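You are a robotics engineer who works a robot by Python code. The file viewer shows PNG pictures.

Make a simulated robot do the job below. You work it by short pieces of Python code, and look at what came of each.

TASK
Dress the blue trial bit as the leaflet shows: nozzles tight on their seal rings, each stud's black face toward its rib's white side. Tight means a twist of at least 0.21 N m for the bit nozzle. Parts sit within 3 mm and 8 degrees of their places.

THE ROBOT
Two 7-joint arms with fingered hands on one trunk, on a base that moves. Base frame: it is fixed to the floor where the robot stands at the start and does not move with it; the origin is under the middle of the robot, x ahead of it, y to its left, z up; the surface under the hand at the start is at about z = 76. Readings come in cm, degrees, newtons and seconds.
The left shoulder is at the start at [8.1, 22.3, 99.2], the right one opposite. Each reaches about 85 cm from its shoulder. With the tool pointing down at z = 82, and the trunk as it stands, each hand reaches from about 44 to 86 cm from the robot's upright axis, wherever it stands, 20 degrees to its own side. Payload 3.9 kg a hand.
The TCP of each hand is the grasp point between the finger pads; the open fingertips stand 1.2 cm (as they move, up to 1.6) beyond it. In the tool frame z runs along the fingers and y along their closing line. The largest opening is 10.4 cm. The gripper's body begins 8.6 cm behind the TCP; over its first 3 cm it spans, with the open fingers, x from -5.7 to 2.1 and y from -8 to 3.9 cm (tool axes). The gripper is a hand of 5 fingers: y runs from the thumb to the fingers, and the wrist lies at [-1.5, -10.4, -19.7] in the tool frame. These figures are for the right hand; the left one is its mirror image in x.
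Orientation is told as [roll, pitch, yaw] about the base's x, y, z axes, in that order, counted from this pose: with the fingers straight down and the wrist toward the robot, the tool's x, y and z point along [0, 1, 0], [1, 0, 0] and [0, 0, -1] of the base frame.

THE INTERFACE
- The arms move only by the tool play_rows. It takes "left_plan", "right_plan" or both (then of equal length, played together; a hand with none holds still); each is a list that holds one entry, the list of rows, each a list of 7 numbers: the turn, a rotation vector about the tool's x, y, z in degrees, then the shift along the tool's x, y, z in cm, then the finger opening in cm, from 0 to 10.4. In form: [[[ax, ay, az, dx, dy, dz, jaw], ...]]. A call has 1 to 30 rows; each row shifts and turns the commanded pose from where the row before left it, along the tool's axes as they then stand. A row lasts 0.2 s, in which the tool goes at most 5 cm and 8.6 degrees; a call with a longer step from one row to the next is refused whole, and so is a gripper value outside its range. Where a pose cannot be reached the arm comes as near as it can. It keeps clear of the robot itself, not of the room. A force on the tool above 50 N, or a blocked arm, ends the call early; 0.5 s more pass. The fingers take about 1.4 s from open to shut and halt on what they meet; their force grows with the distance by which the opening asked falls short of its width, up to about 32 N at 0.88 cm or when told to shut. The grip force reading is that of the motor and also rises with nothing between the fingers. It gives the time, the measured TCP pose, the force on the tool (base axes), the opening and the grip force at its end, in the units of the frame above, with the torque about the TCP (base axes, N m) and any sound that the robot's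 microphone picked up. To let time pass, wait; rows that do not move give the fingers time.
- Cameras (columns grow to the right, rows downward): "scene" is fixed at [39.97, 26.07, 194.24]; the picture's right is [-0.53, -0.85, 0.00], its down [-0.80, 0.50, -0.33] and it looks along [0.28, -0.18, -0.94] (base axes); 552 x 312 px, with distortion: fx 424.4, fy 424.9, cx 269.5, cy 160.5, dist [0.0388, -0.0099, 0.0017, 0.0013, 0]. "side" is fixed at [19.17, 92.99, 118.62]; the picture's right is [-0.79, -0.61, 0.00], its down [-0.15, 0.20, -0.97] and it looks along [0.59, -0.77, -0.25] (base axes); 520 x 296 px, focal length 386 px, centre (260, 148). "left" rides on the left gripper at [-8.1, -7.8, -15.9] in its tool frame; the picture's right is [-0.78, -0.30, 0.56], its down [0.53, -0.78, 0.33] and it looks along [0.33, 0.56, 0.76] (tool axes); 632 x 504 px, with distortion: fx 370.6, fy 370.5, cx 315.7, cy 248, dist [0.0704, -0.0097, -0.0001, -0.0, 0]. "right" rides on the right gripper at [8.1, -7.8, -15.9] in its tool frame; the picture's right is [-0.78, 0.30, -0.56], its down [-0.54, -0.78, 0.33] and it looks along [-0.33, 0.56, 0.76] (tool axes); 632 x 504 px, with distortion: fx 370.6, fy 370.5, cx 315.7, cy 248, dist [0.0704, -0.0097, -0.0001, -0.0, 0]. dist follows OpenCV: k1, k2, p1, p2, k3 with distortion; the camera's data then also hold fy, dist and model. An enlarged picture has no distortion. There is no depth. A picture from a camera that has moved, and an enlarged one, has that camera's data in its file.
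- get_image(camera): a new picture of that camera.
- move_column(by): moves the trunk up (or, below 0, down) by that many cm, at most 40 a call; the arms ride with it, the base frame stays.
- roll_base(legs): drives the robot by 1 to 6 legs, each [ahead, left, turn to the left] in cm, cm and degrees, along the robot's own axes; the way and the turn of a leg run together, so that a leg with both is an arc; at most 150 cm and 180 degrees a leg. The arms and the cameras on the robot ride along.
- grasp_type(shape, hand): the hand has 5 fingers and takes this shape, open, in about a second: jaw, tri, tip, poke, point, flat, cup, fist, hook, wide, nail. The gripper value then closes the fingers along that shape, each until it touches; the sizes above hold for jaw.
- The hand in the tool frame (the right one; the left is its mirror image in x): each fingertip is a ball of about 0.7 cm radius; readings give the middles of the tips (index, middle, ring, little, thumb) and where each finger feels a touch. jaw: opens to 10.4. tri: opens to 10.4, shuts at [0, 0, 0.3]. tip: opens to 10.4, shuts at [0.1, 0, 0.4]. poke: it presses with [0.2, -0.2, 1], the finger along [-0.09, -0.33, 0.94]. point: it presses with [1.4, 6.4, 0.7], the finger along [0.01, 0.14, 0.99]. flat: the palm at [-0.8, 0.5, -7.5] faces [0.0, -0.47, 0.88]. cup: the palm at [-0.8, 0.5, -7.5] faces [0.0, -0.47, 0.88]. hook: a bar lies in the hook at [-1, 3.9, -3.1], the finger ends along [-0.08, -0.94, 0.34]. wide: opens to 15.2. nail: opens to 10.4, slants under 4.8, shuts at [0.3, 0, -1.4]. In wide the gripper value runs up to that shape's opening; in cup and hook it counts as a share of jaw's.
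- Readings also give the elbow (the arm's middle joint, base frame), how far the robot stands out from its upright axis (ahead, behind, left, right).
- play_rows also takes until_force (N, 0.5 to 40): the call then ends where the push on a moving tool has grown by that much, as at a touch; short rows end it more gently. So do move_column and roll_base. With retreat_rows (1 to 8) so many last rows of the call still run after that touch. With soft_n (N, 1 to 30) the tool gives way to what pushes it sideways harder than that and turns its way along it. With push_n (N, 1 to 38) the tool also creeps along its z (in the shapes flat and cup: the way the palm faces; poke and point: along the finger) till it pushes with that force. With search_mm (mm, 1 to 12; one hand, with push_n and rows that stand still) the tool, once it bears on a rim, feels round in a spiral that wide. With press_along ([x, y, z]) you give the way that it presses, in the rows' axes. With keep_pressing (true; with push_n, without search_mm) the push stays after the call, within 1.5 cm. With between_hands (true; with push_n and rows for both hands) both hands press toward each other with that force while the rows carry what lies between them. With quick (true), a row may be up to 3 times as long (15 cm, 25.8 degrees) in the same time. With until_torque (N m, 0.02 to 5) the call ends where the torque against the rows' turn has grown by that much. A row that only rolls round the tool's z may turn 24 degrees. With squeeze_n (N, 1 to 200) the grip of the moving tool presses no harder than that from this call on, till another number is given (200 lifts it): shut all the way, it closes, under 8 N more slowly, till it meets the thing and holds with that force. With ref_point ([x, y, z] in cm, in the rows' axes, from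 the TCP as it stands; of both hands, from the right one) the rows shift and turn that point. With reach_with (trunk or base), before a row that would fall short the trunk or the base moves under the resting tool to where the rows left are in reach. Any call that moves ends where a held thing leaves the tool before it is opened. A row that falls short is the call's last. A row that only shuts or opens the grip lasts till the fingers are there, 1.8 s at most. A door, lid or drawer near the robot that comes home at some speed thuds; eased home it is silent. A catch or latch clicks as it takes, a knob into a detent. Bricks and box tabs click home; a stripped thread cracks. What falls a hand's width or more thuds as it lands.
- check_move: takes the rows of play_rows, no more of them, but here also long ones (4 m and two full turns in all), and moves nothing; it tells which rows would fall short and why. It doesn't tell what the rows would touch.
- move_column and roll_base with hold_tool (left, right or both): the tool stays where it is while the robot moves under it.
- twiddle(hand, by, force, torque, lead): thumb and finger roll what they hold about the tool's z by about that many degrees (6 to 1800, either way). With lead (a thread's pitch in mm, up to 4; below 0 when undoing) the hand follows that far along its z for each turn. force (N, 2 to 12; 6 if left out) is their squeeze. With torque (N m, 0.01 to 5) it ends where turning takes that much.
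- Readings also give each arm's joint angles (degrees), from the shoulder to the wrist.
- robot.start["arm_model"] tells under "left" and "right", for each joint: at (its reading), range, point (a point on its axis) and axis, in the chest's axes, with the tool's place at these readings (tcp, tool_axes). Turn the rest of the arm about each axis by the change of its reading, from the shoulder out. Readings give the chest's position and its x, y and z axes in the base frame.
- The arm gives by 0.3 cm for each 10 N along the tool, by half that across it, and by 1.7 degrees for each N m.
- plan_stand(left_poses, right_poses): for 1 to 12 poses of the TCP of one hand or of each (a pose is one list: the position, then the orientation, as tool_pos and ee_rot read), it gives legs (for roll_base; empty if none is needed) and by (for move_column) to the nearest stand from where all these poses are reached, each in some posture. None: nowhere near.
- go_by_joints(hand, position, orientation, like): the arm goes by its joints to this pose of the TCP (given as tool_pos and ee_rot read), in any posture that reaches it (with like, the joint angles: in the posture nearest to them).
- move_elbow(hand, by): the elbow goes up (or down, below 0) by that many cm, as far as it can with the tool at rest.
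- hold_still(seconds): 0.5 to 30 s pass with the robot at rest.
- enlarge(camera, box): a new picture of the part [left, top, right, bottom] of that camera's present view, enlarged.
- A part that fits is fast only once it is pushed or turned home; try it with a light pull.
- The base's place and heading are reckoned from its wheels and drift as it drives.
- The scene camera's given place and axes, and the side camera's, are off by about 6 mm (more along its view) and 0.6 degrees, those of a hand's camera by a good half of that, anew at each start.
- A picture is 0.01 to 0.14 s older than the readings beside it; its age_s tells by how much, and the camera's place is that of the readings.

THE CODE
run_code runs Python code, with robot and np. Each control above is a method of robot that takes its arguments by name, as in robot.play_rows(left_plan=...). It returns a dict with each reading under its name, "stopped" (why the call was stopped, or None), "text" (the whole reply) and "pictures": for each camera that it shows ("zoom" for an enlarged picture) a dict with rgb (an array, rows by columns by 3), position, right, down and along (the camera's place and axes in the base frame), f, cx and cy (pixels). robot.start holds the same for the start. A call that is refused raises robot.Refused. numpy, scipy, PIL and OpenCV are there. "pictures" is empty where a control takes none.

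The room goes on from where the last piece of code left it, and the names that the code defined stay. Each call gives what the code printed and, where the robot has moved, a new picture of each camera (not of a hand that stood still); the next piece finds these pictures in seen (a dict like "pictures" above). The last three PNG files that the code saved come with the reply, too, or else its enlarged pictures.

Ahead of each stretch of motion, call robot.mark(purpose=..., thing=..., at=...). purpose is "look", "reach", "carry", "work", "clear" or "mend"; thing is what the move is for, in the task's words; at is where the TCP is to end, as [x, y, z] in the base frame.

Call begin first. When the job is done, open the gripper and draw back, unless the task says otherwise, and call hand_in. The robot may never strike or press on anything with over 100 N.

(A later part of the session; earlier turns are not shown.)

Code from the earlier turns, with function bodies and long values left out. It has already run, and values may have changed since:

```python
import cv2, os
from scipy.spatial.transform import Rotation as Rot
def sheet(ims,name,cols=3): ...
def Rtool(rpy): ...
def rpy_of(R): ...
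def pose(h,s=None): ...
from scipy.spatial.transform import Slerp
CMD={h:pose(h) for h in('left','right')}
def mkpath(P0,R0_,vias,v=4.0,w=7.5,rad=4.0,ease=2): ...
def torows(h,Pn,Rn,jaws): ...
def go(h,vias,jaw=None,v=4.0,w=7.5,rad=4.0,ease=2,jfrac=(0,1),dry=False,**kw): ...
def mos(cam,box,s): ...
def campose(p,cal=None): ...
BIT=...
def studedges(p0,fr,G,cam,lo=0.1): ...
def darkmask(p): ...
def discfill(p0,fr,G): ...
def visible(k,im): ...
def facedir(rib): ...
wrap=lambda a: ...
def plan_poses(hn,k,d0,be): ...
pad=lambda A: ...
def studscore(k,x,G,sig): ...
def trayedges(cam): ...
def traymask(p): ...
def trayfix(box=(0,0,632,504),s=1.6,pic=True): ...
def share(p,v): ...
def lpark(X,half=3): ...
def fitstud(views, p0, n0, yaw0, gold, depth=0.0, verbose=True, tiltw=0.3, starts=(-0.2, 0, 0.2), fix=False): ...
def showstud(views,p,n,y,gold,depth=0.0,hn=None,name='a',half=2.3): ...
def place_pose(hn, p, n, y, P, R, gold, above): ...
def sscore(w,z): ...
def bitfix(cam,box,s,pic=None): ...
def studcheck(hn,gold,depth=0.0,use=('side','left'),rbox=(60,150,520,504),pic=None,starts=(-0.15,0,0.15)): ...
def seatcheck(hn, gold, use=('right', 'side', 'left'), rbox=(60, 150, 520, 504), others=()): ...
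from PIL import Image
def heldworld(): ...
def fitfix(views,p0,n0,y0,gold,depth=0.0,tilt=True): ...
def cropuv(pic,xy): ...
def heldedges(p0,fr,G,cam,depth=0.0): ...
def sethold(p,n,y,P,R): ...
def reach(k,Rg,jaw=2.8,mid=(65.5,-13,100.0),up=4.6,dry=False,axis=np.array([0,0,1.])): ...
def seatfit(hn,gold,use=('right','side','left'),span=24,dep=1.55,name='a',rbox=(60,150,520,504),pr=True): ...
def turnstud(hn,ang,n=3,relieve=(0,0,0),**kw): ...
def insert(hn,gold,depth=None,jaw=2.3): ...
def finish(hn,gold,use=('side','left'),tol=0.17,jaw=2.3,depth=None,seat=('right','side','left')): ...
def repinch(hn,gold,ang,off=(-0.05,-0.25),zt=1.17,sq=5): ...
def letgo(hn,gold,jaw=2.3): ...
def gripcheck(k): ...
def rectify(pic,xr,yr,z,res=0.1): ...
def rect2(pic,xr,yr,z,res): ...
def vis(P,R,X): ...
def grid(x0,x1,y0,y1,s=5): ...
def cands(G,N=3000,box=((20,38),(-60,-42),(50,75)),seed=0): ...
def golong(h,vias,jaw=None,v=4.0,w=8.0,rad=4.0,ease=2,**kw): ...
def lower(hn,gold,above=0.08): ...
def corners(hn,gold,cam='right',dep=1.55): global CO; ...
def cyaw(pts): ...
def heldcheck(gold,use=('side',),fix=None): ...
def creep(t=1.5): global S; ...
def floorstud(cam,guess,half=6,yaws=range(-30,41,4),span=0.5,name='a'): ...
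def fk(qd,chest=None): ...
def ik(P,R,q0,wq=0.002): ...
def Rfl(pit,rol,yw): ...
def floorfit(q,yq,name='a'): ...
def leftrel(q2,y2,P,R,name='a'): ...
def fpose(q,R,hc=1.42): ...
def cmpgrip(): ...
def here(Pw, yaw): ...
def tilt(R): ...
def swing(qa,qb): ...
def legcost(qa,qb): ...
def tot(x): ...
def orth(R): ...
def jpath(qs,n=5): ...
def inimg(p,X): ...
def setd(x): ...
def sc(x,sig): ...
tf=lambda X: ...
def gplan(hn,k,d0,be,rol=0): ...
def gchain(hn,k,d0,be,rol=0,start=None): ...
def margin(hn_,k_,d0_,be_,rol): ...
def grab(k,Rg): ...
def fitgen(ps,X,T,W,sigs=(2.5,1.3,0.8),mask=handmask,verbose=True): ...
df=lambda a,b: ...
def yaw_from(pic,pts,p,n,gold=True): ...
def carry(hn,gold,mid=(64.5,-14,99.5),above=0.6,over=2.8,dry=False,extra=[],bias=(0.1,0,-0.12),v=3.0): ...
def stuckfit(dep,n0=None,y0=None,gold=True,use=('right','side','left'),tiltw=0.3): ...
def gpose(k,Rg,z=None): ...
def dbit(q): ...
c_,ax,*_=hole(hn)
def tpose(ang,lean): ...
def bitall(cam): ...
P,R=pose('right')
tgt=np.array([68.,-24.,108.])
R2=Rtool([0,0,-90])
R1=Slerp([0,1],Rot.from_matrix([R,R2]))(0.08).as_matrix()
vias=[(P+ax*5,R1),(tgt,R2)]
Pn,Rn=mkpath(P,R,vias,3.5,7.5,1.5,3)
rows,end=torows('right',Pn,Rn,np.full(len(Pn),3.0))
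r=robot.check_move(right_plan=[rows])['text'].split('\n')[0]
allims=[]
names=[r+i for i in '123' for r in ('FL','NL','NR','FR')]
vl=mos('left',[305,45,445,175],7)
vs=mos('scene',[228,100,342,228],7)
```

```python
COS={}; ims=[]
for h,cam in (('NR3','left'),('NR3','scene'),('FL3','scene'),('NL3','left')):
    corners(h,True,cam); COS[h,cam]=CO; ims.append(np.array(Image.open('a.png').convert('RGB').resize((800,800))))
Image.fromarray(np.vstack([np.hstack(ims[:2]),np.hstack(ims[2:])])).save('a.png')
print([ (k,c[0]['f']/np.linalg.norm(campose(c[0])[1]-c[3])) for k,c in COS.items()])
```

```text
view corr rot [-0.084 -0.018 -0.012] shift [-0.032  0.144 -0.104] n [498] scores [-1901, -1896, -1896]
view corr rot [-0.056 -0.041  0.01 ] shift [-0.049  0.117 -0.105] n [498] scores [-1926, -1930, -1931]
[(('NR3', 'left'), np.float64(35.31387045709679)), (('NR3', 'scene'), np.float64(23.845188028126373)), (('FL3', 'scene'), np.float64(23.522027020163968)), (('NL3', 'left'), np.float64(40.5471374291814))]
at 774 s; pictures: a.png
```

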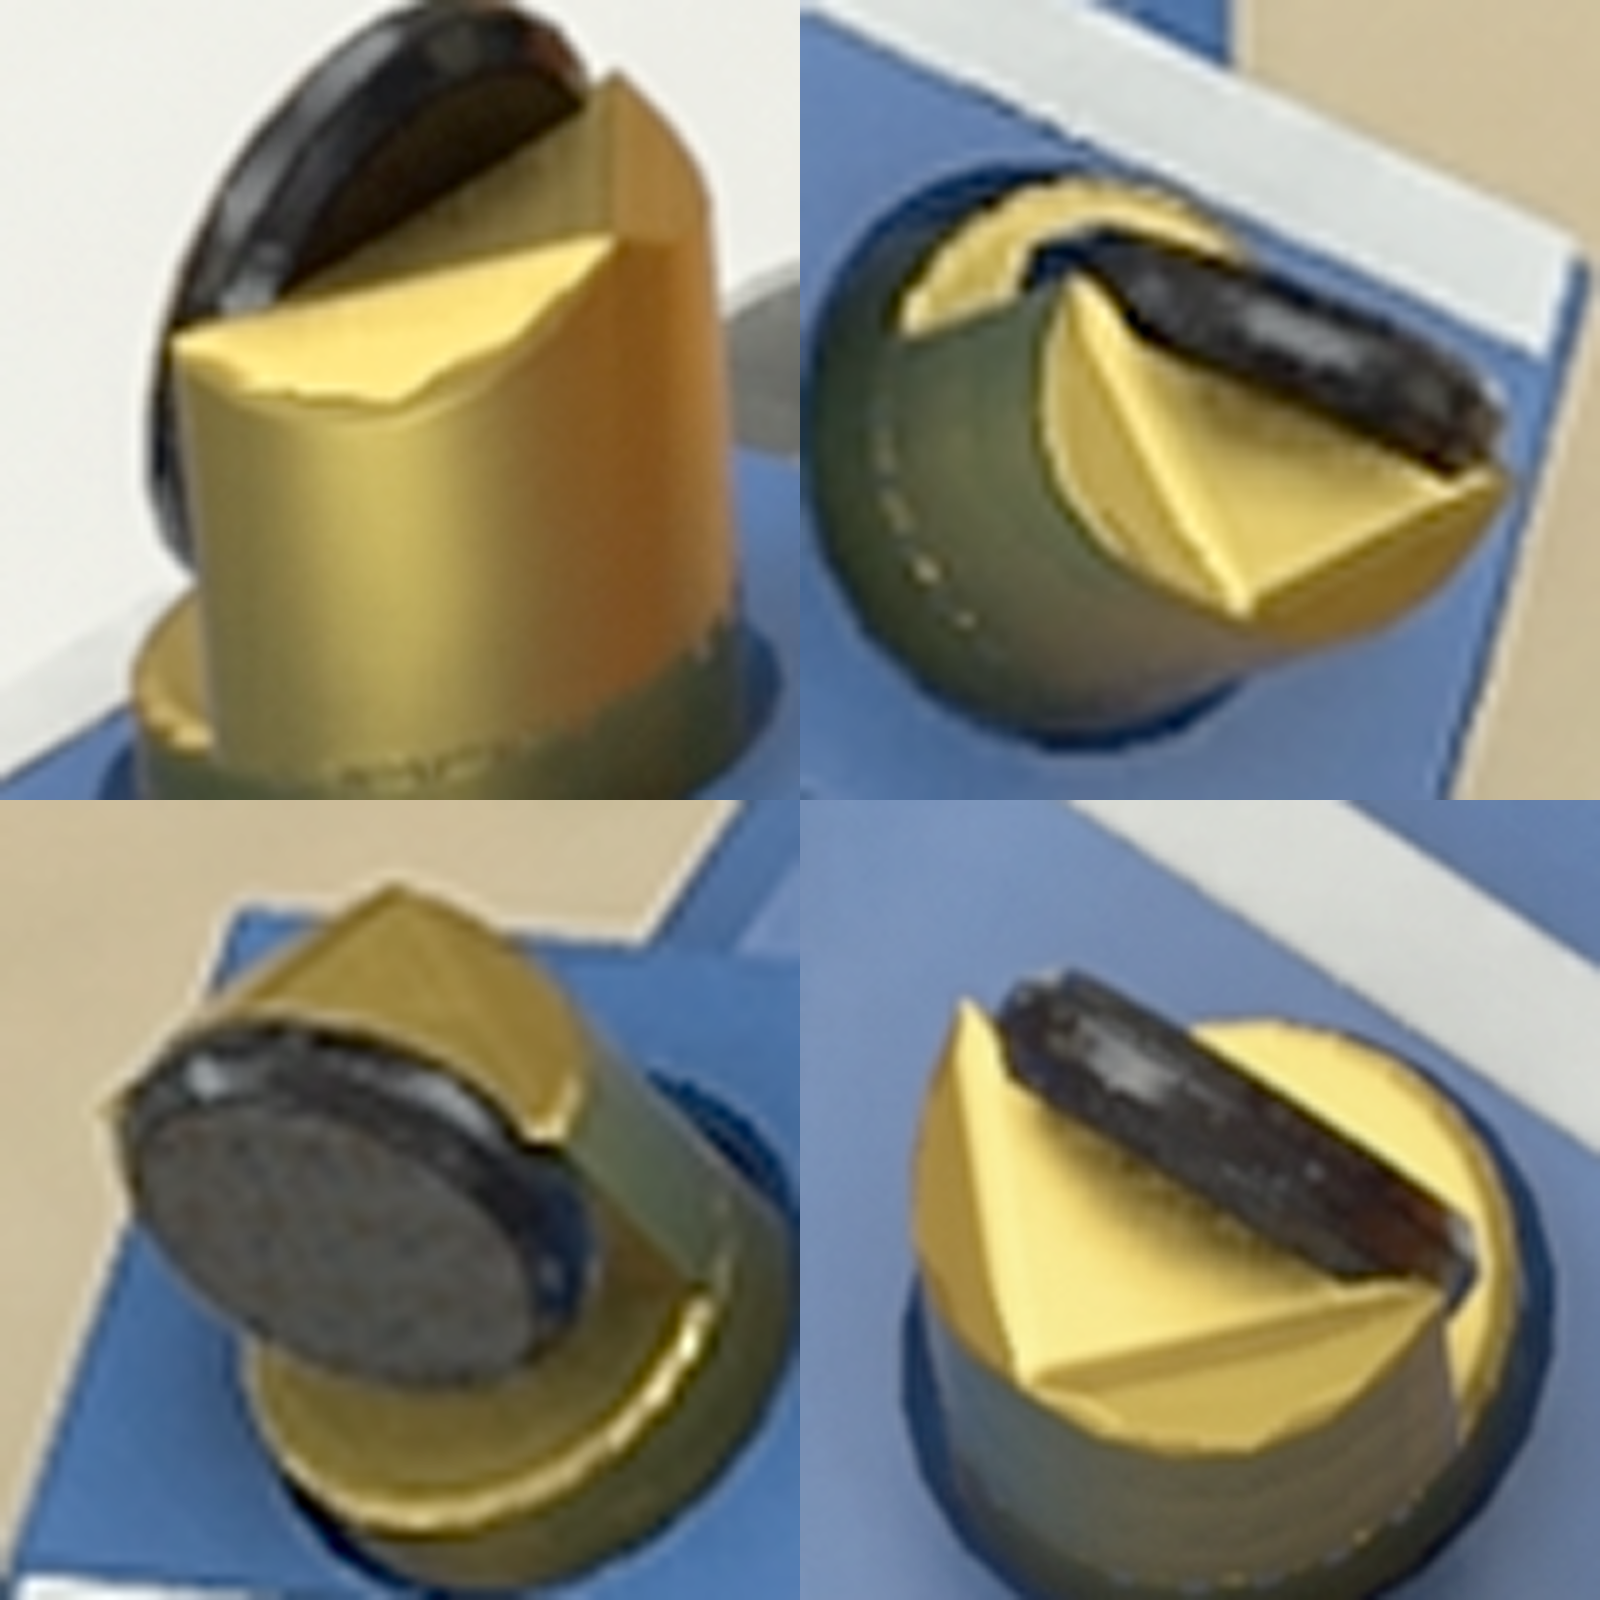

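```python
for key,pts in ((('NR3','left'),[(172,338),(617,66),(620,233)]),(('NR3','scene'),[(265,272),(712,480),(442,618)]),(('FL3','scene'),[(95,312),(566,345),(395,85)]),(('NL3','left'),[(163,192),(645,495),(222,585)])):
    CO=COS[key]; print(key,end=' '); cyaw(pts)
a=robot.start['pictures']['scene']['rgb']; b=robot.get_image(camera='scene')['pictures']['scene']['rgb']
Image.fromarray(np.vstack([cv2.resize(a,None,fx=2,fy=2),cv2.resize(b,None,fx=2,fy=2)])).save('a.png')
vs=mos('side',[55,100,240,255],6); Image.fromarray(vs['rgb']).save('b.png')
```

```text
('NR3', 'left') chord err 0.0 len 1.85 mid [-0.044  0.044 -0.002] apex err 8.2 0.87
('NR3', 'scene') chord err 0.1 len 1.89 mid [-0.03   0.013 -0.006] apex err 4.8 0.91
('FL3', 'scene') chord err 1.8 len 1.95 mid [-0.036  0.003  0.011] apex err 4.6 0.98
('NL3', 'left') chord err 1.1 len 1.92 mid [-0.03   0.074 -0.034] apex err 1.3 0.94
at 774 s; pictures: a.png, b.png
```

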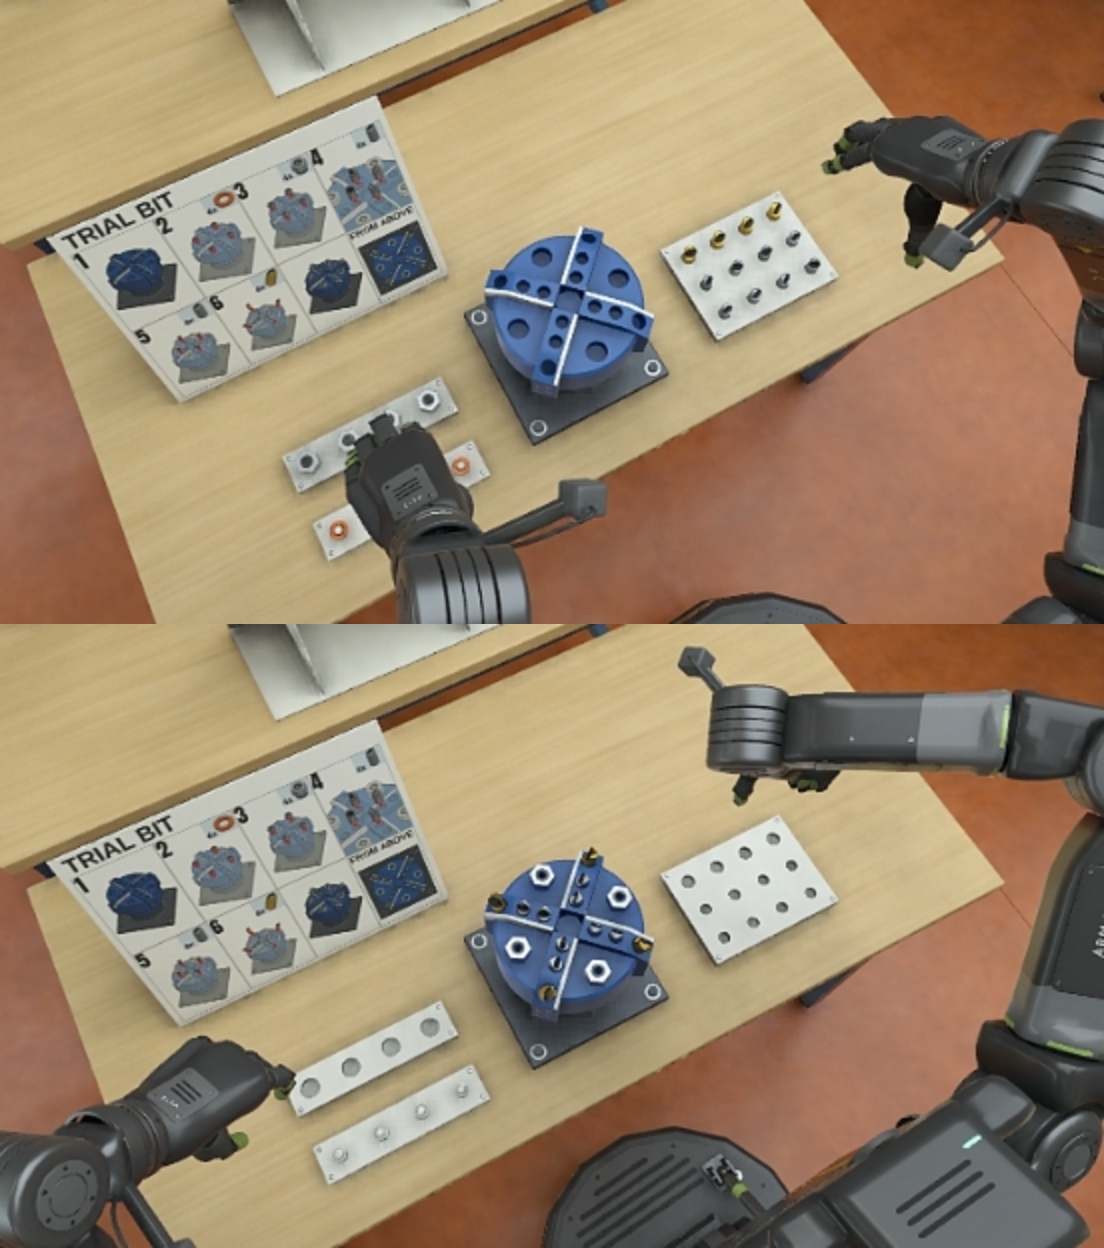

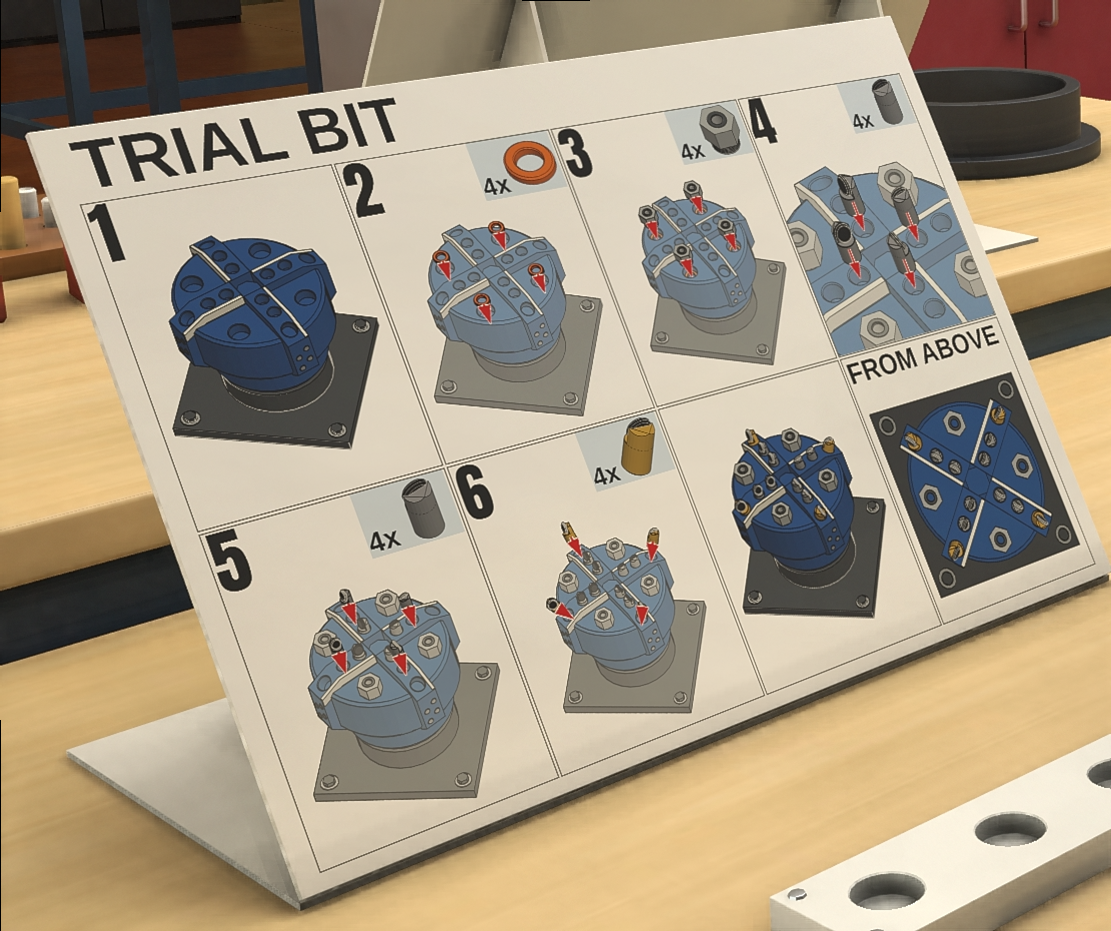

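Request:
hand_in()

```text
Handed in.
```

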